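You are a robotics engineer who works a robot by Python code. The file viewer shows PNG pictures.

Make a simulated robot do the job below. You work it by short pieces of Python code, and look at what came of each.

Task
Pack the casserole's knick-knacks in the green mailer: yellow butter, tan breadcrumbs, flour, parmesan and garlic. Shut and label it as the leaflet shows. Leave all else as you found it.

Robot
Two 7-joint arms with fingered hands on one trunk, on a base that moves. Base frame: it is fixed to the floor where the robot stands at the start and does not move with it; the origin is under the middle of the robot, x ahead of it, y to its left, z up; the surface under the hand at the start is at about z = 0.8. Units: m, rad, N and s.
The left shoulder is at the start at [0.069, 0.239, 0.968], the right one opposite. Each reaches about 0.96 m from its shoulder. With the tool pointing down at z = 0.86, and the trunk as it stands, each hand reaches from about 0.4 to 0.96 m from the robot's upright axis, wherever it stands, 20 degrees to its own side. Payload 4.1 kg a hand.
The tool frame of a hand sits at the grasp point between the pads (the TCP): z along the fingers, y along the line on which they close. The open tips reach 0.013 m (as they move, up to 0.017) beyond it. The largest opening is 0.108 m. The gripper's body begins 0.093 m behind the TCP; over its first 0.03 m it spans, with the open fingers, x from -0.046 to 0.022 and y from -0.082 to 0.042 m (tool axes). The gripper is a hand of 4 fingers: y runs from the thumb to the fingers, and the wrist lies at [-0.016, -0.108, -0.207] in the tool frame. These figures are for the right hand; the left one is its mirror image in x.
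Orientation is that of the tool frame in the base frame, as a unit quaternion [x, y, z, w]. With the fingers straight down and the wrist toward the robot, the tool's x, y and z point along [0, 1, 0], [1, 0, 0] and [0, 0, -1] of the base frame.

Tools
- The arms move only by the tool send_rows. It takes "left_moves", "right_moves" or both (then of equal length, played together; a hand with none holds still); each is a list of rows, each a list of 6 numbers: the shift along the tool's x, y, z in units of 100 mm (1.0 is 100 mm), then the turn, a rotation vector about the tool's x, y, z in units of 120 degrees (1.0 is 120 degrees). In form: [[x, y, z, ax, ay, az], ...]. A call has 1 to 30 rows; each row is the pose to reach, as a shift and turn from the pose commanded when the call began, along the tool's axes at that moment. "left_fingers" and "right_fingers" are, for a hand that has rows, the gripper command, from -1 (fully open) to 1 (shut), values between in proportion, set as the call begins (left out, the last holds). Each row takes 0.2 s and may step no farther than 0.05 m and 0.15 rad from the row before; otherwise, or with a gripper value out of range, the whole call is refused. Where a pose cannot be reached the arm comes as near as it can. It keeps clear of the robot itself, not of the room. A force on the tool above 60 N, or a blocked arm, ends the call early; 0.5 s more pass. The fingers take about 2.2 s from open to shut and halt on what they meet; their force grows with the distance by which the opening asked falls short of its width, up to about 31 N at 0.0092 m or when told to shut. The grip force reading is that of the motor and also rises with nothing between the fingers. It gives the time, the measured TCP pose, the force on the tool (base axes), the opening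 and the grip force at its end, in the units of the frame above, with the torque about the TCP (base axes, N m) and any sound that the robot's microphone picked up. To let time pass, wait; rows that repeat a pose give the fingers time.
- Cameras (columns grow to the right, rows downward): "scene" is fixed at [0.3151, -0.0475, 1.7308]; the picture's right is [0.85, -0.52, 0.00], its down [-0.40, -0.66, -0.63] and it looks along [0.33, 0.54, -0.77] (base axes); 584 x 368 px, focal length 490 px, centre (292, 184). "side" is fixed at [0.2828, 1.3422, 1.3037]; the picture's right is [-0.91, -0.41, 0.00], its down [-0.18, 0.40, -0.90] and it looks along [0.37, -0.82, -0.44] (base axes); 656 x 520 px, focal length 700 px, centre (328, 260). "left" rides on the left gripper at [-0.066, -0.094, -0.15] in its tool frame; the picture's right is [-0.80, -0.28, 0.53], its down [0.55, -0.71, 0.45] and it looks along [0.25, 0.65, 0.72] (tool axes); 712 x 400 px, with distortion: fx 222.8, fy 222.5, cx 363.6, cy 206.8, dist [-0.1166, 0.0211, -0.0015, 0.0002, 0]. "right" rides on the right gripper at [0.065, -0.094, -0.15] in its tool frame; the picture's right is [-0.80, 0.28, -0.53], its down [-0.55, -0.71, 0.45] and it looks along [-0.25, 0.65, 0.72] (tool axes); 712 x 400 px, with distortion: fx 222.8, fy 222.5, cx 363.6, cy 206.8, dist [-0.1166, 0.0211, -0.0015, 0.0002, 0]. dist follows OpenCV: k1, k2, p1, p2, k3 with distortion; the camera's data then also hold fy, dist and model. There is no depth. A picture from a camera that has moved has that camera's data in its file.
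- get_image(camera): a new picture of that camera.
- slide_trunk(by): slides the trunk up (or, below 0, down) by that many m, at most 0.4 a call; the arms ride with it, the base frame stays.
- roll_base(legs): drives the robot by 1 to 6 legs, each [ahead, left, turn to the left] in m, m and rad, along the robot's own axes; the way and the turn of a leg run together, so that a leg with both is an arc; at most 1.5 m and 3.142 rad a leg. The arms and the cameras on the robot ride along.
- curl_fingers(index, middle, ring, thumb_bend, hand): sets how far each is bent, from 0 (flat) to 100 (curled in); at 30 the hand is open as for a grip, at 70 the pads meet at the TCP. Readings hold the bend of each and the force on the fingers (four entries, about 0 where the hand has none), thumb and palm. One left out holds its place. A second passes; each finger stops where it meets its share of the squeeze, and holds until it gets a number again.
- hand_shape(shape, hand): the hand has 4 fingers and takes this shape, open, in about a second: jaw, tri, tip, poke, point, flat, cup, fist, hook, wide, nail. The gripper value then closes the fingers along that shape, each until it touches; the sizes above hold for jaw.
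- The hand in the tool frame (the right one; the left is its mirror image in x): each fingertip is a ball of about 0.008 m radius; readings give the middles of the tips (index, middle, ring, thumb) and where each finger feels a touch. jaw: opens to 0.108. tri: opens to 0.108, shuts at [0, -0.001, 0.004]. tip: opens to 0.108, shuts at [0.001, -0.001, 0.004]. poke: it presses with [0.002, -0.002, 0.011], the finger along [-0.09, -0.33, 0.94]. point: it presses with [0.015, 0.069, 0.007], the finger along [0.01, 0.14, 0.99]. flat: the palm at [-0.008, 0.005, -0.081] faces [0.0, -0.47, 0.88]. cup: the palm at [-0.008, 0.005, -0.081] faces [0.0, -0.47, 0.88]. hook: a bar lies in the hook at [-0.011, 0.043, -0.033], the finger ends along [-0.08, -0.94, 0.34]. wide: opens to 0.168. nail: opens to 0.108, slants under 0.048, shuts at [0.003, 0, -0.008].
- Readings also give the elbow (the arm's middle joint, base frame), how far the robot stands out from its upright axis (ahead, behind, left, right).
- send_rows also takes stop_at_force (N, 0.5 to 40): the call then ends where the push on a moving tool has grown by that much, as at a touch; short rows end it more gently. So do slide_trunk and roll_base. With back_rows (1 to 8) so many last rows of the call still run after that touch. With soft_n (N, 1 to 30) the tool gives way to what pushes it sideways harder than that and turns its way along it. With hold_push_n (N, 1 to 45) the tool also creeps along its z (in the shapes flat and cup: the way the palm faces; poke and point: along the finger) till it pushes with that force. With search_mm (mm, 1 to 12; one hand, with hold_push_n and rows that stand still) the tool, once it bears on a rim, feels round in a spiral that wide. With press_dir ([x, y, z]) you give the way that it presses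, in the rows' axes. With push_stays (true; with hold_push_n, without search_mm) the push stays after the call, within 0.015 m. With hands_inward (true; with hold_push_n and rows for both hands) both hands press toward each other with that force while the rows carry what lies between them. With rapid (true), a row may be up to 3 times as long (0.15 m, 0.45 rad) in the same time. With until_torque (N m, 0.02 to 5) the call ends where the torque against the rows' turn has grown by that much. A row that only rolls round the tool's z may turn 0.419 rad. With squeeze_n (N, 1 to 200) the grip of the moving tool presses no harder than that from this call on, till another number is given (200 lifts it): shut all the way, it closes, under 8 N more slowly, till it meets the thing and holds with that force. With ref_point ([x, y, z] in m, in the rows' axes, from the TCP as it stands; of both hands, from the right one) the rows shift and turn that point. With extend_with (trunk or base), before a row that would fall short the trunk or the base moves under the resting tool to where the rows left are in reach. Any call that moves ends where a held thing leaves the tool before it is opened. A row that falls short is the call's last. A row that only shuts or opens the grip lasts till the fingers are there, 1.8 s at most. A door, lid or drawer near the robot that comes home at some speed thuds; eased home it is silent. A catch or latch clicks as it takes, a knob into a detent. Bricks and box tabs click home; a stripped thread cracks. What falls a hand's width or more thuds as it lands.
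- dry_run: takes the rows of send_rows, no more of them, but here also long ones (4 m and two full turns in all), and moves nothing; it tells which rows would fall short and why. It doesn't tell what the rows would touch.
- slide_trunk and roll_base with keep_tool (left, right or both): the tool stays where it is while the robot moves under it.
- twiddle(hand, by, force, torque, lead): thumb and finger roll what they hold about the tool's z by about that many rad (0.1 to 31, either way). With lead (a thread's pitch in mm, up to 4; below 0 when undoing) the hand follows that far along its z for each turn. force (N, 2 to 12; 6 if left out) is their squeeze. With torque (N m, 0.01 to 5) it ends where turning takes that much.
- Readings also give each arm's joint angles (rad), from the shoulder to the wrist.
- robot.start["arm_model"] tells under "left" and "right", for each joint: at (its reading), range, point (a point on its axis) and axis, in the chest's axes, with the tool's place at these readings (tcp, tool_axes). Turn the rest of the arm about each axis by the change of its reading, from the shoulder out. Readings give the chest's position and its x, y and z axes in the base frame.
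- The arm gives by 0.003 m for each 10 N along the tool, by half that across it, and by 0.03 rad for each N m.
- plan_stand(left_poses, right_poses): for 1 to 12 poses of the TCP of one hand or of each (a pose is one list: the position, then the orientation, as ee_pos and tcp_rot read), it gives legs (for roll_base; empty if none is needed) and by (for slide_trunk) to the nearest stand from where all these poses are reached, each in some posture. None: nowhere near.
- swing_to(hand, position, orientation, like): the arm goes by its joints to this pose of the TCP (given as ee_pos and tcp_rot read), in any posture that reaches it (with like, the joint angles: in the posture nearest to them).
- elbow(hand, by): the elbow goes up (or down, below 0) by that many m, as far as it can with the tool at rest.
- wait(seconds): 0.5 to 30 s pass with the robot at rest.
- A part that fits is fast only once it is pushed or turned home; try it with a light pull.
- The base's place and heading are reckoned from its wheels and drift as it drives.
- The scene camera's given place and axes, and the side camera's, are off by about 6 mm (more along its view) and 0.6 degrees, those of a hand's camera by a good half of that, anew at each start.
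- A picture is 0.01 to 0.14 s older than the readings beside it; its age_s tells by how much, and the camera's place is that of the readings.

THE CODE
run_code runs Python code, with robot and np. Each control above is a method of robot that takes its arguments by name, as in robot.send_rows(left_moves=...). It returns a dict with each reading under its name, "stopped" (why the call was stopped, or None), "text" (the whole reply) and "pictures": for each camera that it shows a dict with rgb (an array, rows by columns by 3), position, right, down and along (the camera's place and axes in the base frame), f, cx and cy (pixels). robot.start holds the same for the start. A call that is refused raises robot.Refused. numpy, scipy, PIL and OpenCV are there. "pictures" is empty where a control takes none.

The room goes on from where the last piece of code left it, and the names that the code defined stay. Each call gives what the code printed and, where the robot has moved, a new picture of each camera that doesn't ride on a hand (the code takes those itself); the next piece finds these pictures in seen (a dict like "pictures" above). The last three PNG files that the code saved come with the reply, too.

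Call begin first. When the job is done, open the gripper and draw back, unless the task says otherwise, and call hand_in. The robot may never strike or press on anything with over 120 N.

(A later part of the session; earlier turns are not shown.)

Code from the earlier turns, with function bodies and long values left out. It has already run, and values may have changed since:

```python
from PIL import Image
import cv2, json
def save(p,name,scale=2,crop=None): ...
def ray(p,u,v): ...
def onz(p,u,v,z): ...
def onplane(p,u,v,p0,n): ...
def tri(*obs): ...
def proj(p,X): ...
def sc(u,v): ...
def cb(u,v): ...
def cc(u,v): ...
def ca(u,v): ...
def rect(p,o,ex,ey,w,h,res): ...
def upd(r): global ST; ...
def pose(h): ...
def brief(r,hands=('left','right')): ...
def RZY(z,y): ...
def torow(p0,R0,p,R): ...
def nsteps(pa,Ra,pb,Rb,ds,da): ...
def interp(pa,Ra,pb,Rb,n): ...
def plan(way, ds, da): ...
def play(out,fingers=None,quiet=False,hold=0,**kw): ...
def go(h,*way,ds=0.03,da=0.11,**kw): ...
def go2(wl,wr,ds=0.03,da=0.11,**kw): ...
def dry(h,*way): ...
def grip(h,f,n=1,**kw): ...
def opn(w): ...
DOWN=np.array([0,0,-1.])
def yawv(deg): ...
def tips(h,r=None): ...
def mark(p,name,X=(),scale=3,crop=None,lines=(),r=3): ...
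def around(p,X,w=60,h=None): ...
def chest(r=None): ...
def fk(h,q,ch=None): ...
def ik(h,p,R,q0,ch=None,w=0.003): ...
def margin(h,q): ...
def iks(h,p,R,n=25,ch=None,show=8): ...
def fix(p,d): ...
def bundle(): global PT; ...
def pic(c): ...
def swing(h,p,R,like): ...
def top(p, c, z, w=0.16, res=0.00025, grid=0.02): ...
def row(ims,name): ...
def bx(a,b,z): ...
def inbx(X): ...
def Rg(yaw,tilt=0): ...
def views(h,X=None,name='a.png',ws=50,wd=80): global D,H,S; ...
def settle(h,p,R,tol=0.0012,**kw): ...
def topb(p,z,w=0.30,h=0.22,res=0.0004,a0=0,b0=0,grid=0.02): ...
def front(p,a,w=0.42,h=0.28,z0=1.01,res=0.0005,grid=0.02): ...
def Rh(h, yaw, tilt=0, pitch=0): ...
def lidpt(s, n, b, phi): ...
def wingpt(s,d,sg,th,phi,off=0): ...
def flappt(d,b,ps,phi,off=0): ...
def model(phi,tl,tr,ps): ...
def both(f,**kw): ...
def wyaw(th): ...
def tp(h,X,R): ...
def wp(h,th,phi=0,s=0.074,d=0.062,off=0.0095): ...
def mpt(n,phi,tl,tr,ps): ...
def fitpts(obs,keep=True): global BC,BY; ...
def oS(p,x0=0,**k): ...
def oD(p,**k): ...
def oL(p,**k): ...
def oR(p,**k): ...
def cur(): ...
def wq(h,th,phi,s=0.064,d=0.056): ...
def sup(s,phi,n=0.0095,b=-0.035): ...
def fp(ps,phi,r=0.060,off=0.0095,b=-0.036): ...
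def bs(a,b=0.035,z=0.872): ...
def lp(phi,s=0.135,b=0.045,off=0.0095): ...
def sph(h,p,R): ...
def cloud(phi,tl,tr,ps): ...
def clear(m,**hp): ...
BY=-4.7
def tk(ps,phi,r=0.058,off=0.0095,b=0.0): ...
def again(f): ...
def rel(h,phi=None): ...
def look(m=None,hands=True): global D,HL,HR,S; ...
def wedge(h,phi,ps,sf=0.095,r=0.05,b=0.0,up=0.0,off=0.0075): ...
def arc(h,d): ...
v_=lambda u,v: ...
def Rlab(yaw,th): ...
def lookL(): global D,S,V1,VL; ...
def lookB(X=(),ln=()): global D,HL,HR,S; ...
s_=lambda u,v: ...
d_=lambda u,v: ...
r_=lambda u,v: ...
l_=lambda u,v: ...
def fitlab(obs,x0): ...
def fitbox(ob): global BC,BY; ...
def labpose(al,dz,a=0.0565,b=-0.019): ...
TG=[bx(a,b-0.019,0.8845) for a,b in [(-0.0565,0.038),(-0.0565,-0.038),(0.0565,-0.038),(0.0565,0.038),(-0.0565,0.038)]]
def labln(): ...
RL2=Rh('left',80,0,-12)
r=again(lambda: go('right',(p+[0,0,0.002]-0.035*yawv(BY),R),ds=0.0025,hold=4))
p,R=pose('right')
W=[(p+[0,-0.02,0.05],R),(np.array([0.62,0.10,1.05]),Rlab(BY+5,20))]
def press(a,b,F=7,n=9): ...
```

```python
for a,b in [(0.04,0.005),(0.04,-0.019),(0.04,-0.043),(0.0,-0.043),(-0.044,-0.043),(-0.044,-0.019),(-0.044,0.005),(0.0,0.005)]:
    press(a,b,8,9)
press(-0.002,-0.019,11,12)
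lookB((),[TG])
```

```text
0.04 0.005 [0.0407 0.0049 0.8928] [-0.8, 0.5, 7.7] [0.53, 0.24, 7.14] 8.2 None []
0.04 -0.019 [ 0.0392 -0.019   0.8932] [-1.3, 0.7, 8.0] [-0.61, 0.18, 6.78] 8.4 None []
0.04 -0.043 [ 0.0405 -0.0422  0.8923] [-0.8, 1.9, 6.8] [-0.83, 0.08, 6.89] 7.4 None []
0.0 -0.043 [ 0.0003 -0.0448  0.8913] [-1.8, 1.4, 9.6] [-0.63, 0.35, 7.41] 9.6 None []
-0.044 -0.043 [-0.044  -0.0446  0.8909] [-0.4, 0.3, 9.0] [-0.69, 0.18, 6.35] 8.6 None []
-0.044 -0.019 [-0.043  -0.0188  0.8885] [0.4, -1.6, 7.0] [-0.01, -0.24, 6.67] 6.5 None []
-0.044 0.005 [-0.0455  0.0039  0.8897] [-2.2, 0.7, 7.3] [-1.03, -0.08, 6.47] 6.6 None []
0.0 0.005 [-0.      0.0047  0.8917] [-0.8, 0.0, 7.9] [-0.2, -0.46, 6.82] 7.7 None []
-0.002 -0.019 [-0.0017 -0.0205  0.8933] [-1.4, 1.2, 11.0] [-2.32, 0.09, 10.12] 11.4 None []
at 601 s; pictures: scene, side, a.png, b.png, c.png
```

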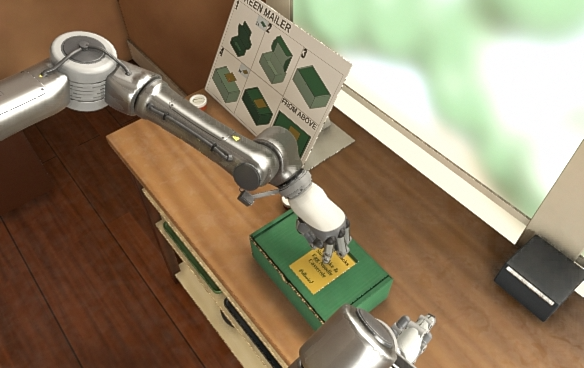

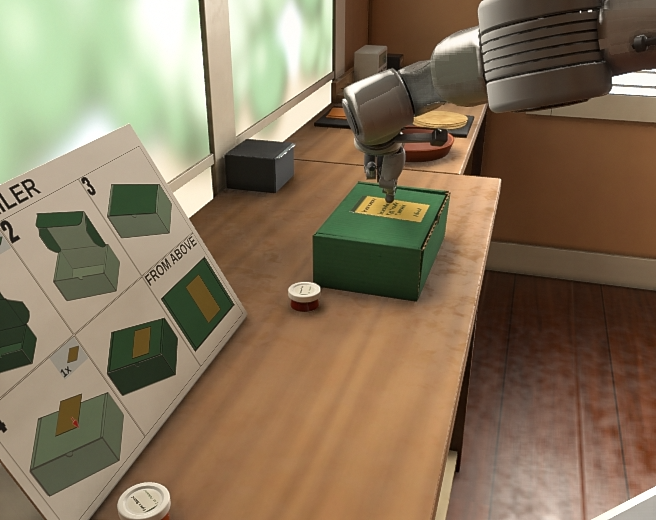

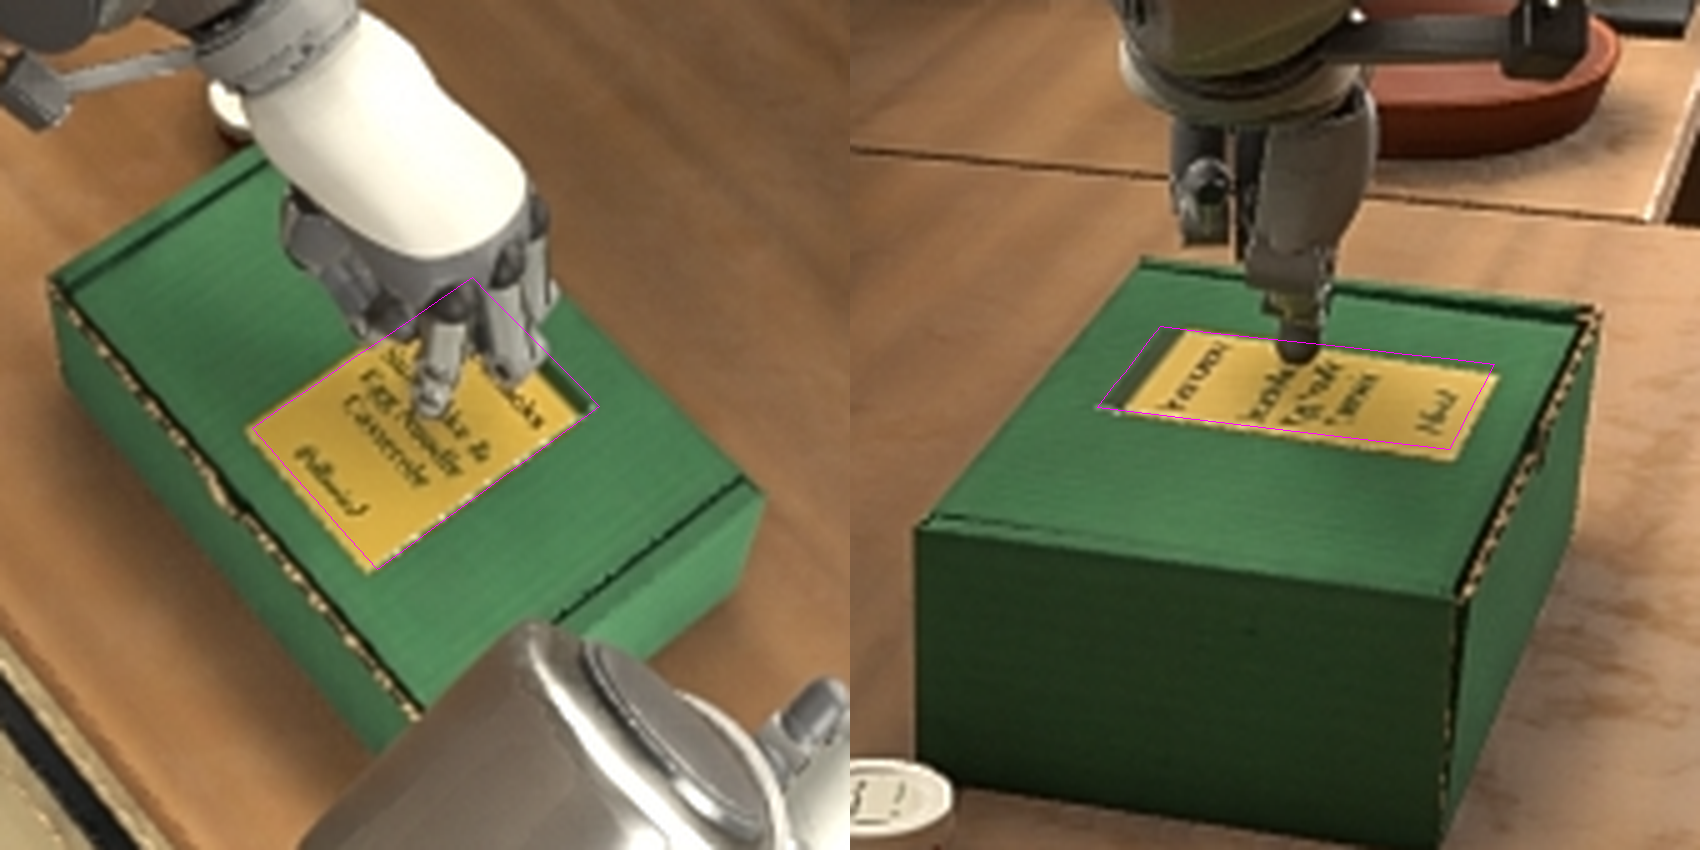

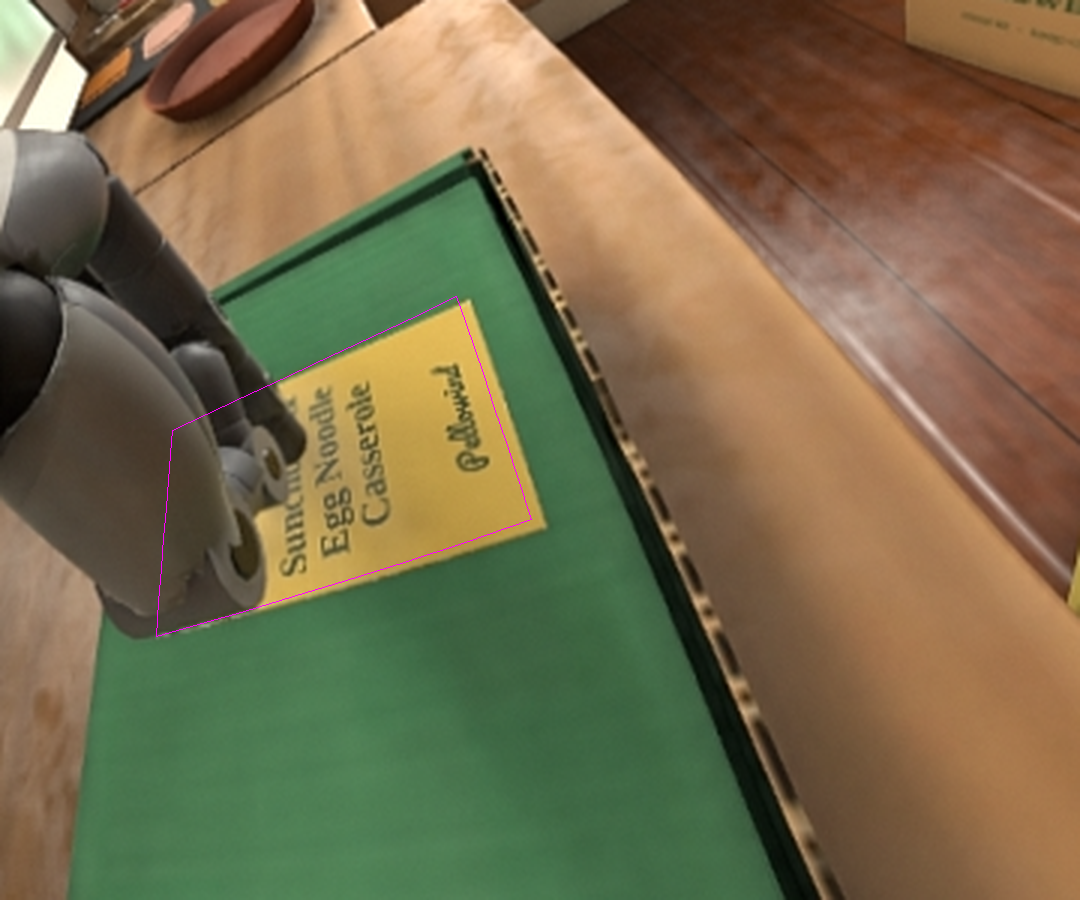

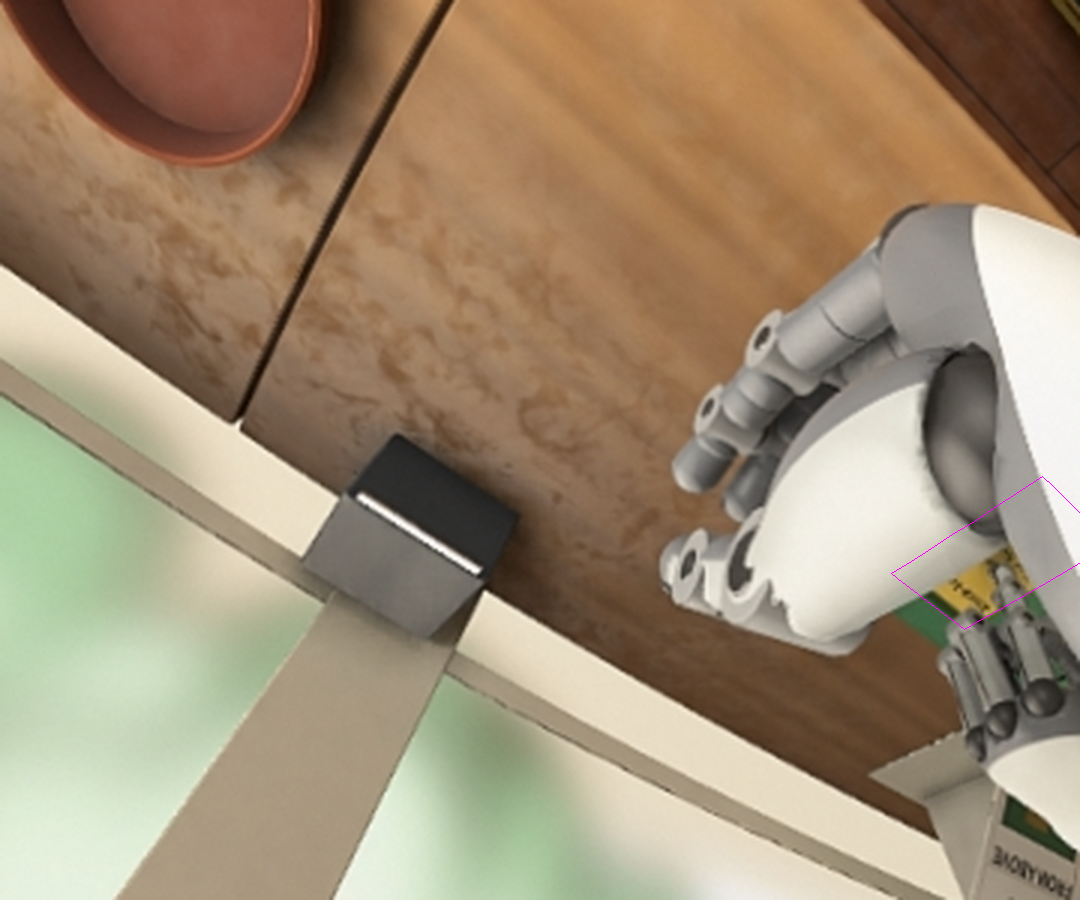

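```python
def labpos(P):
    # centroid of yellow on the lid plane, box frame
    o=bx(0.09,0.13,0.8835);im=rect(P,o,-yawv(BY+90),-yawv(BY),0.26,0.18,0.0004).astype(float)
    return im
def shift(A,B,sl):
    a=cv2.cvtColor(A[sl].astype(np.float32),cv2.COLOR_RGB2GRAY);b=cv2.cvtColor(B[sl].astype(np.float32),cv2.COLOR_RGB2GRAY)
    W=np.eye(2,3,dtype=np.float32);_,W=cv2.findTransformECC(a,b,W,cv2.MOTION_TRANSLATION,(3,200,1e-6))
    return np.round(-W[::-1,2]*0.4,2)
def cmp(P0,P1):
    A,B=labpos(P0),labpos(P1)
    print('label near end (a,b) mm',shift(A,B,np.s_[300:400,260:490]),'box front-left',shift(A,B,np.s_[370:450,0:120]))
    return A,B
S0=pic('scene')
def rub(a,b,da,db,F):
    go('left',tp('left',bx(a,b,0.904),RL2),ds=0.012,quiet=True)
    go('left',tp('left',bx(a,b,0.895),RL2),ds=0.004,quiet=True,hold=1)
    R=pose('left')[1];d=R.inv().apply(da*yawv(BY)+db*yawv(BY+90))*10
    rows=[[0]*6]*7+[list(map(float,d*t))+[0,0,0] for t in np.linspace(0.125,1,8)]
    r=upd(robot.send_rows(left_moves=rows,hold_push_n=F,press_dir=list(map(float,R.inv().apply(DOWN)))))
    print(inbx(tips('left')[0]),r['left_wrist_force'],r['left_finger forces'][0],r['stopped'])
    go('left',(pose('left')[0]+[0,0,0.013],None),ds=0.005,quiet=True)
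rub(0,-0.019,0.005,0,2.5)
S1=pic('scene');A,B=cmp(S0,S1)
Image.fromarray(np.hstack([A,B]).astype(np.uint8)).save('a.png')
```

```text
[ 0.0039 -0.0208  0.8916] [-0.3, -0.9, 3.5] 3.2 None
label near end (a,b) mm [0.01 0.01] box front-left [ 0.06 -0.1 ]
at 607 s; pictures: scene, side, a.png
```

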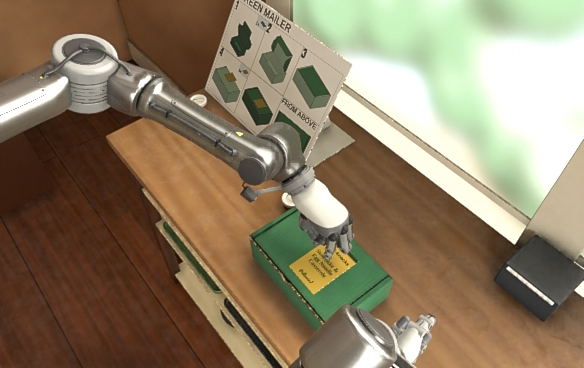

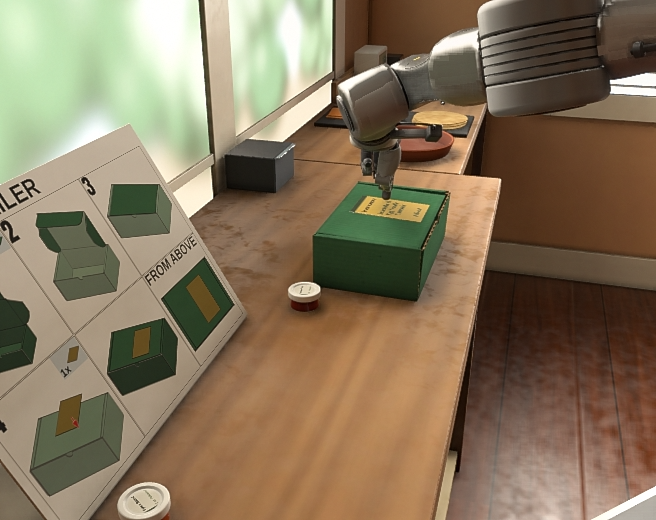

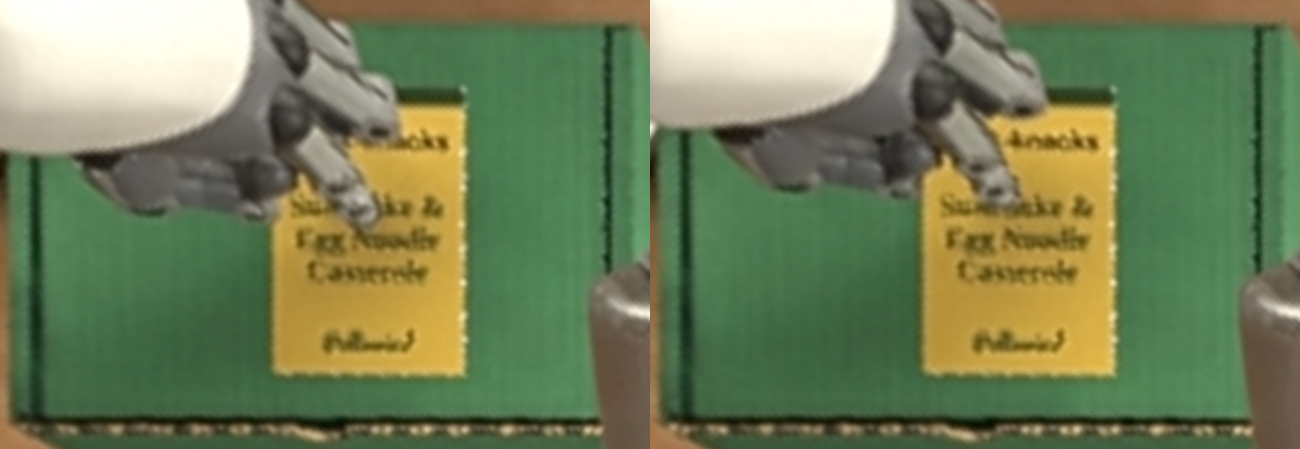

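```python
rub(0.012,-0.019,-0.018,0,4)
S2=pic('scene');A,B=cmp(S1,S2)
Image.fromarray(np.hstack([A,B]).astype(np.uint8)).save('a.png')
```

```text
[-0.0033 -0.0215  0.8916] [1.2, 1.3, 5.6] 4.7 None
label near end (a,b) mm [0.02 0.02] box front-left [-0.15  0.04]
at 614 s; pictures: scene, side, a.png
```

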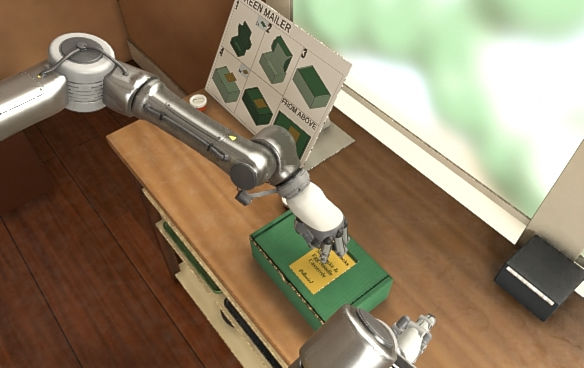

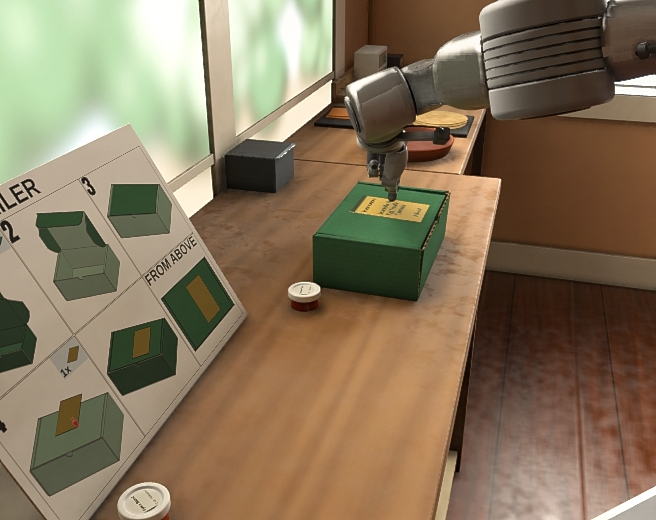

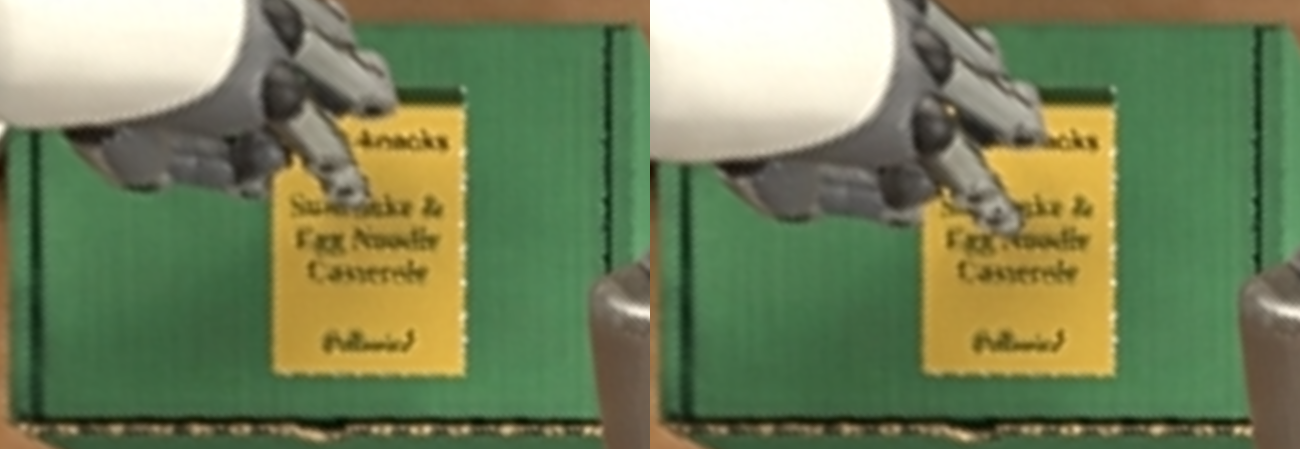

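```python
press(-0.002,-0.019,14,12)
S3=pic('scene');A,B=cmp(S2,S3)
W=[tp('left',bx(0,0.02,0.98),RL2),((0.56,0.60,1.12),Rh('left',60,0,-15))]
dry('left',*W)
go('left',*W,ds=0.025)
r=upd(robot.hand_shape(shape='jaw',hand='left'))
dry('right',((0.62,-0.05,1.10),Rlab(BY,15)))
go('right',((0.62,-0.05,1.10),Rlab(BY,15)),fingers=-1)
r=upd(robot.wait(seconds=8));brief(r)
S=pic('scene');D=pic('side');HL=pic('left')
im=Image.fromarray(labpos(S).astype(np.uint8));im.resize((1300,900),Image.LANCZOS).save('b.png')
row([mark(S,None,(),5,(240,180,410,350)),mark(D,None,(),5,(300,160,470,330))],'a.png')
mark(HL,'c.png',(),2.2,(200,0,712,400))
```

```text
-0.002 -0.019 [-0.002  -0.02    0.8924] [-2.1, 2.0, 11.7] [-0.94, 0.72, 12.51] 12.3 None []
label near end (a,b) mm [-0.   -0.04] box front-left [ 0.07 -0.01]
every row is in reach
left fingertips at the last pose, as now bent (base frame): [[0.556, 0.599, 1.114], [0.556, 0.62, 1.166], [0.566, 0.635, 1.174], [0.544, 0.609, 1.159]]
t=623.0 stop=None
  left p=[0.5583 0.6018 1.1173] F=[-0.6  0.3  0. ] M=[-0.02  0.02  0.01] open=0.0000 gf=0.0 ff=[0.0, 0.0, 0.0, 0.1, 0.0, 0.1]
  err left [-0.0017  0.0018 -0.0027] 0.009 elbow [0.1631, 0.8914, 1.3348] q [ 1.36  1.42 -1.27  2.01  1.97 -0.59 -0.32]
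every row is in reach
right fingertips at the last pose, as now bent (base frame): [[0.622, -0.06, 1.085], [0.62, -0.043, 1.085], [0.615, -0.026, 1.086], [0.628, -0.052, 1.113]]
t=625.6 stop=None
  right p=[ 0.6201 -0.052   1.098 ] F=[0.  0.2 0.2] M=[ 0.   -0.01  0.02] open=0.1054 gf=0.1 ff=[0.0, 0.0, 0.1, 0.0, 0.0, 0.0]
  err right [ 0.0001 -0.002  -0.002 ] 0.01 elbow [0.1999, -0.2744, 1.3483] q [ 1.21  1.75 -1.49  2.34  0.86 -0.83 -1.89]
t=633.6 stop=None
  left p=[0.5575 0.5996 1.1178] F=[-0.6 -0.2  0. ] M=[-0.01 -0.01  0.01] open=0.1048 gf=0.1 ff=[0.0, 0.0, 0.0, 0.0, 0.0, 0.0]
  right p=[ 0.6202 -0.0516  1.098 ] F=[ 0.3 -0.2  0.1] M=[ 0.03  0.02 -0.02] open=0.1053 gf=0.1 ff=[0.1, 0.0, 0.1, 0.0, 0.0, 0.0]
at 634 s; pictures: scene, side, b.png, a.png, c.png
```

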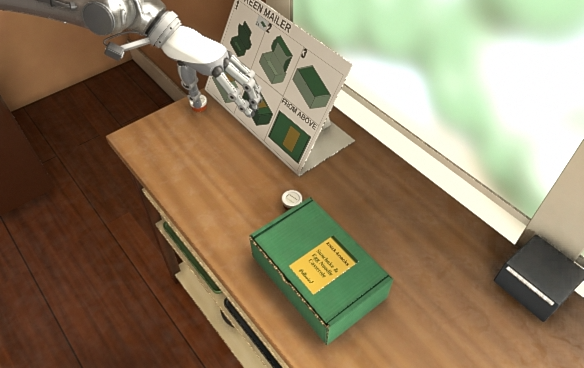

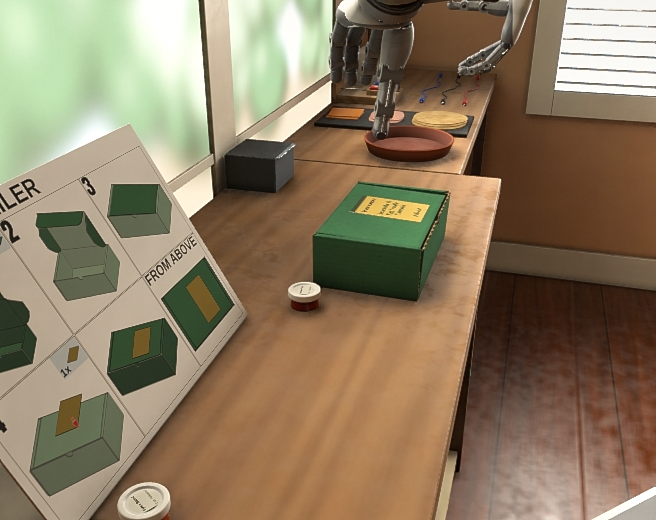

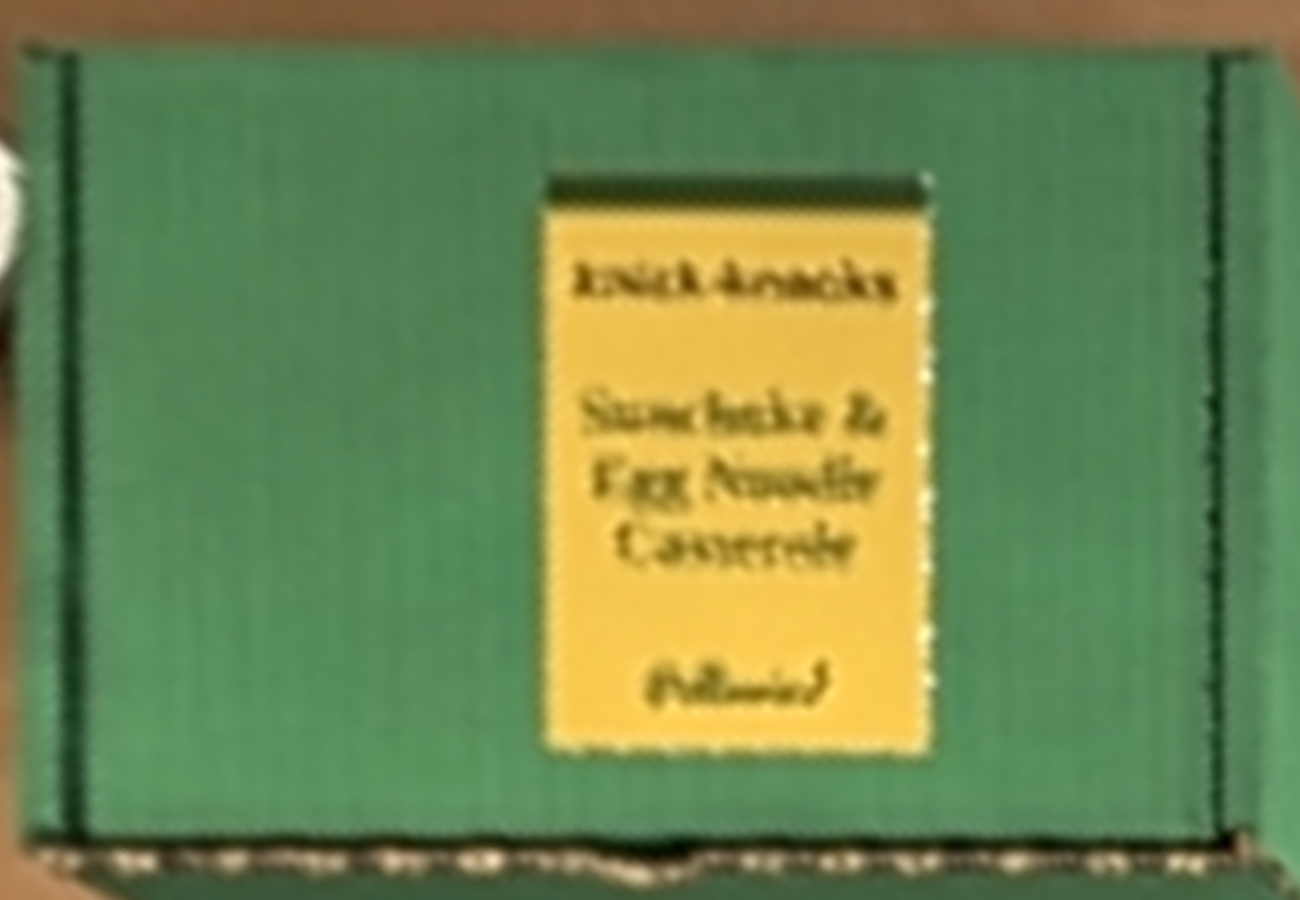

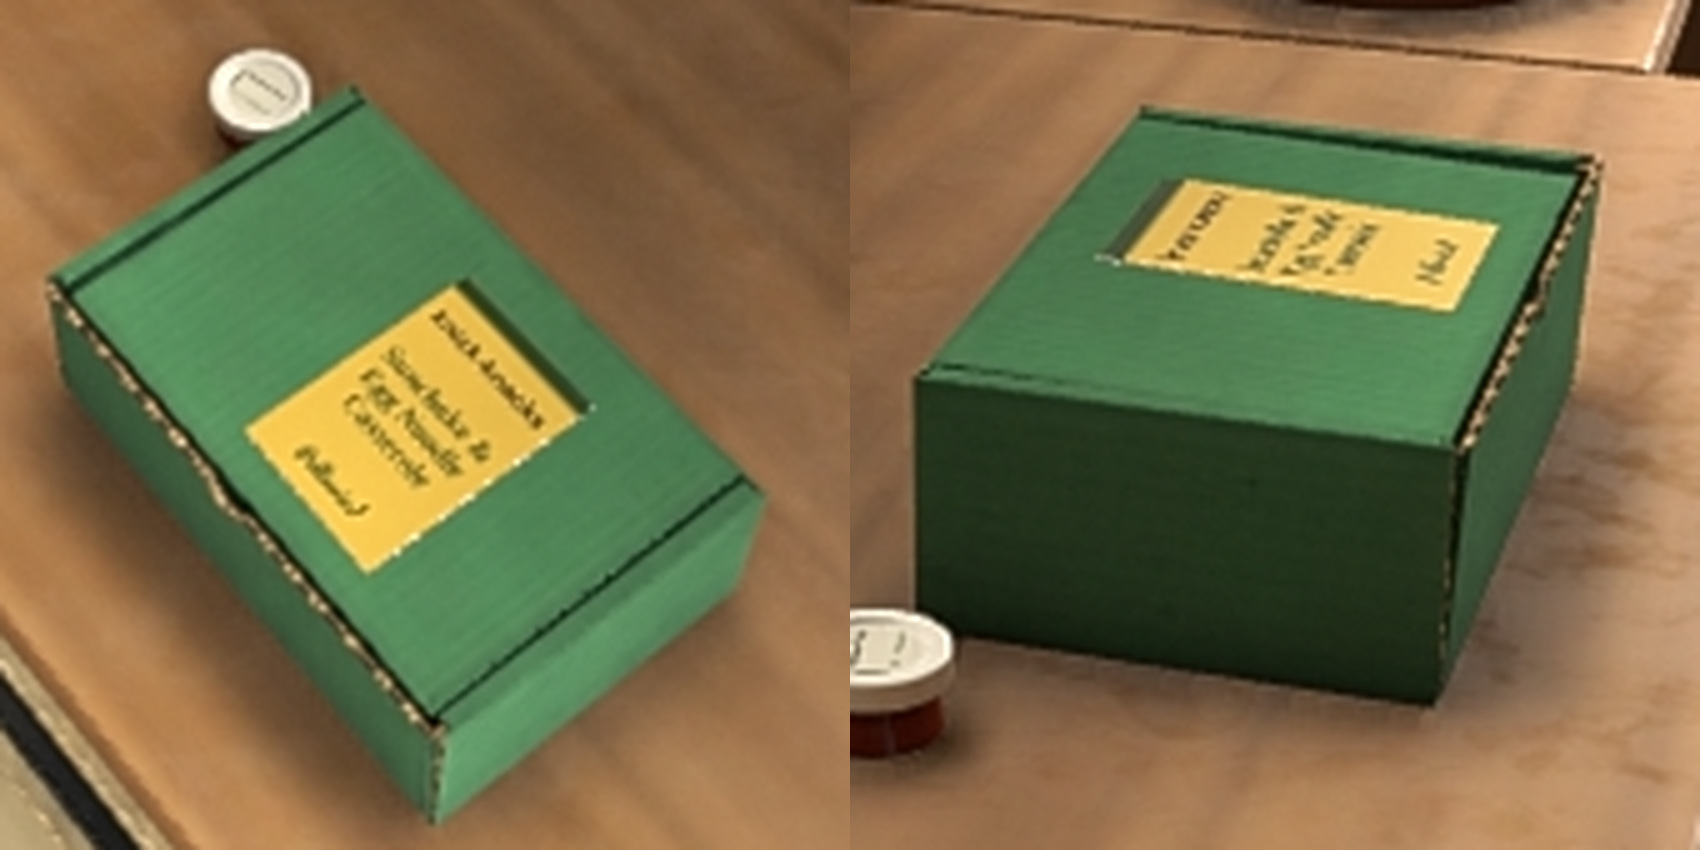

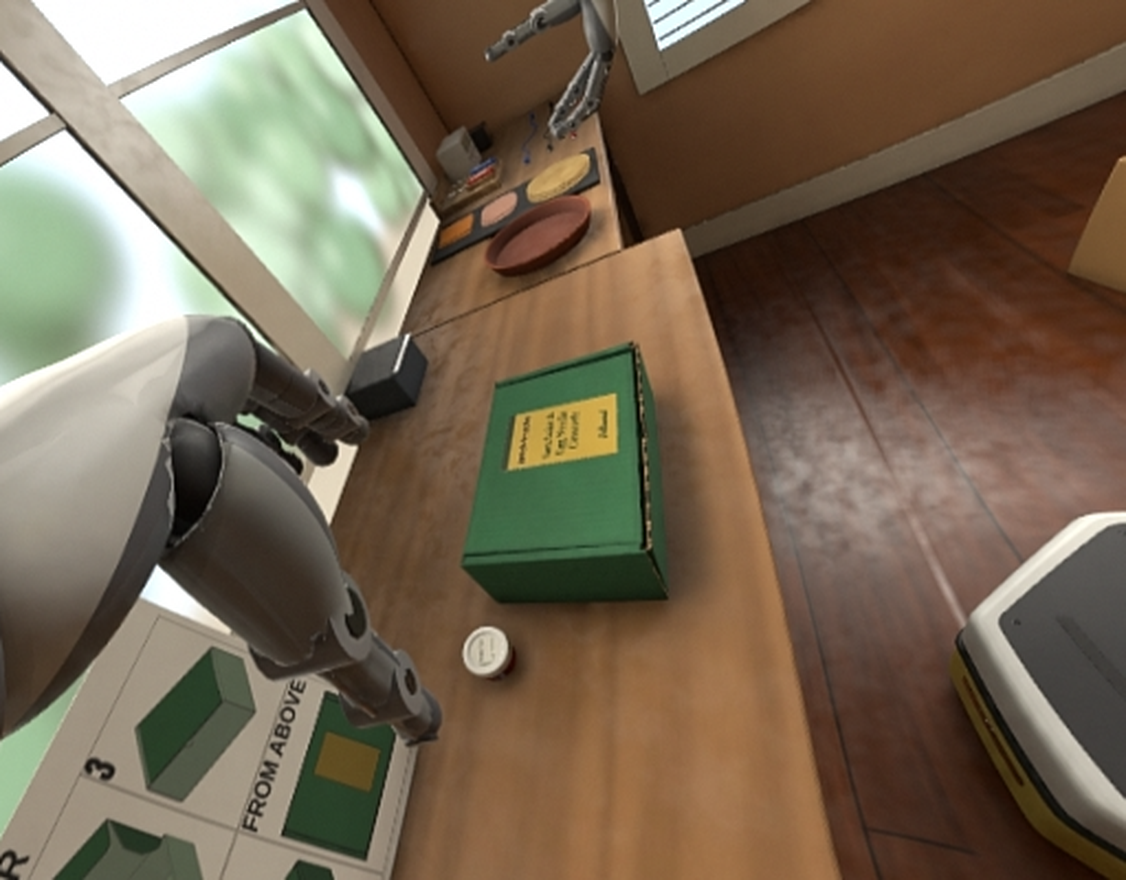

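```python
P0=robot.start['pictures'];print(P0.keys())
Image.fromarray(np.hstack([P0['scene']['rgb'],S['rgb']])).resize((1752,552),Image.LANCZOS).save('a.png')
if 'side' in P0: Image.fromarray(np.hstack([P0['side']['rgb'],D['rgb']])).save('b.png')
```

```text
dict_keys(['scene', 'right', 'left', 'side'])
at 634 s; pictures: a.png, b.png
```

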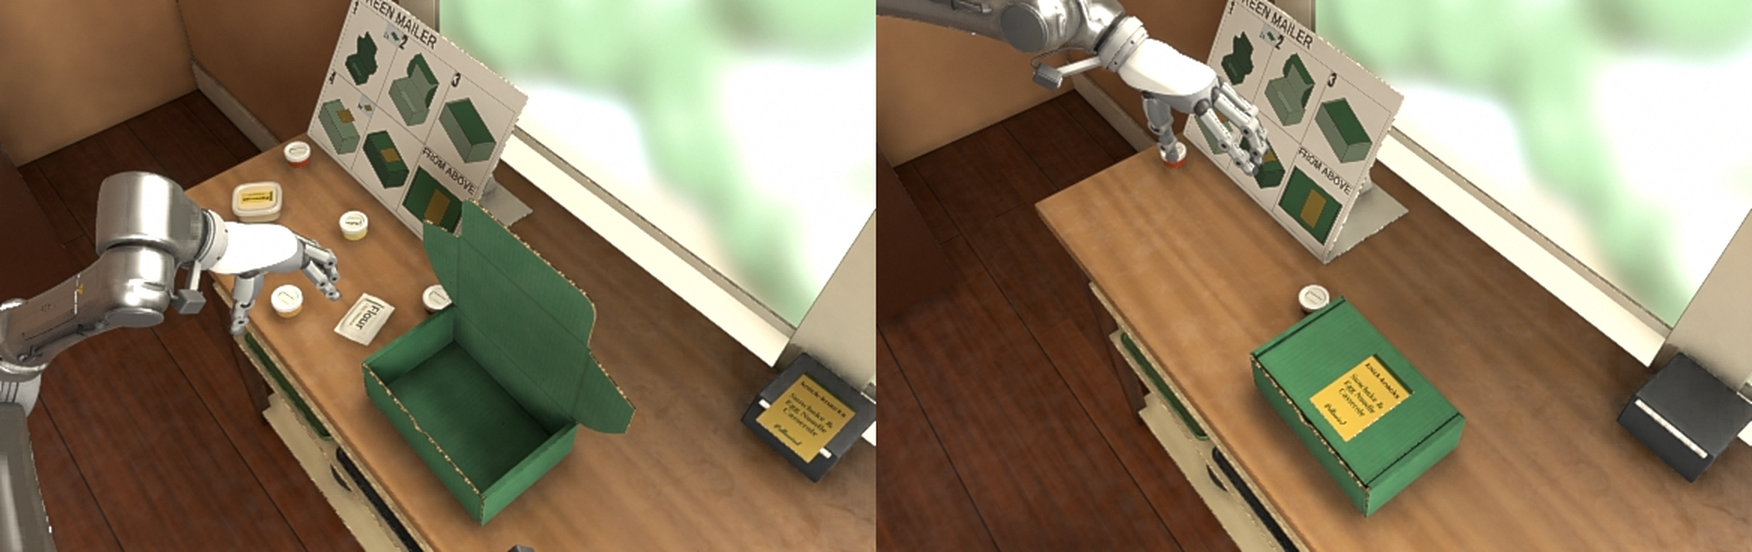

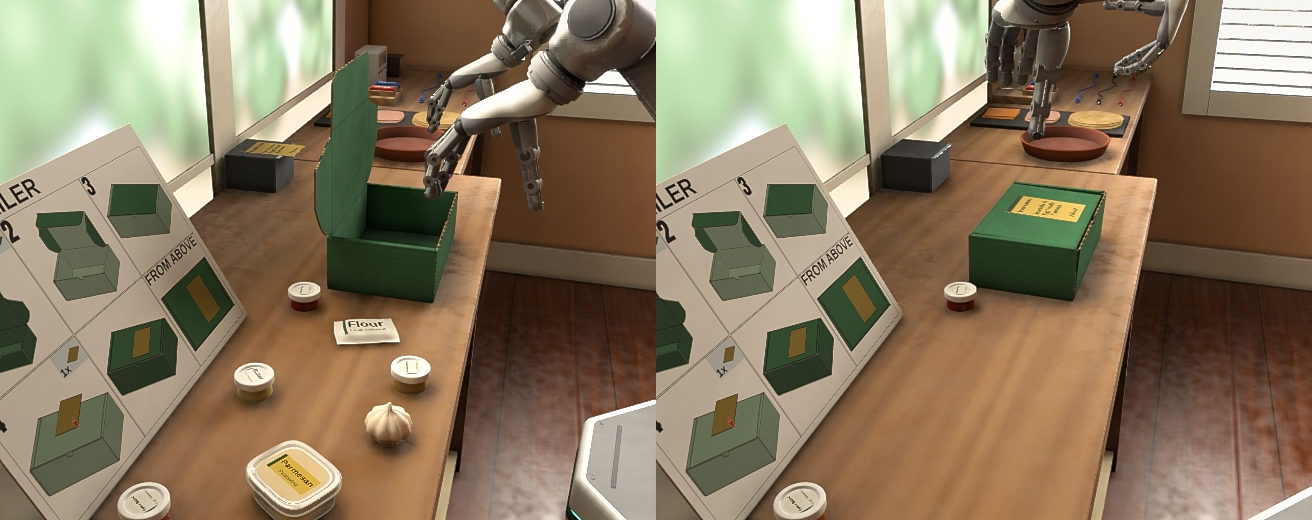

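Request:
hand_in()

```text
Handed in.
```

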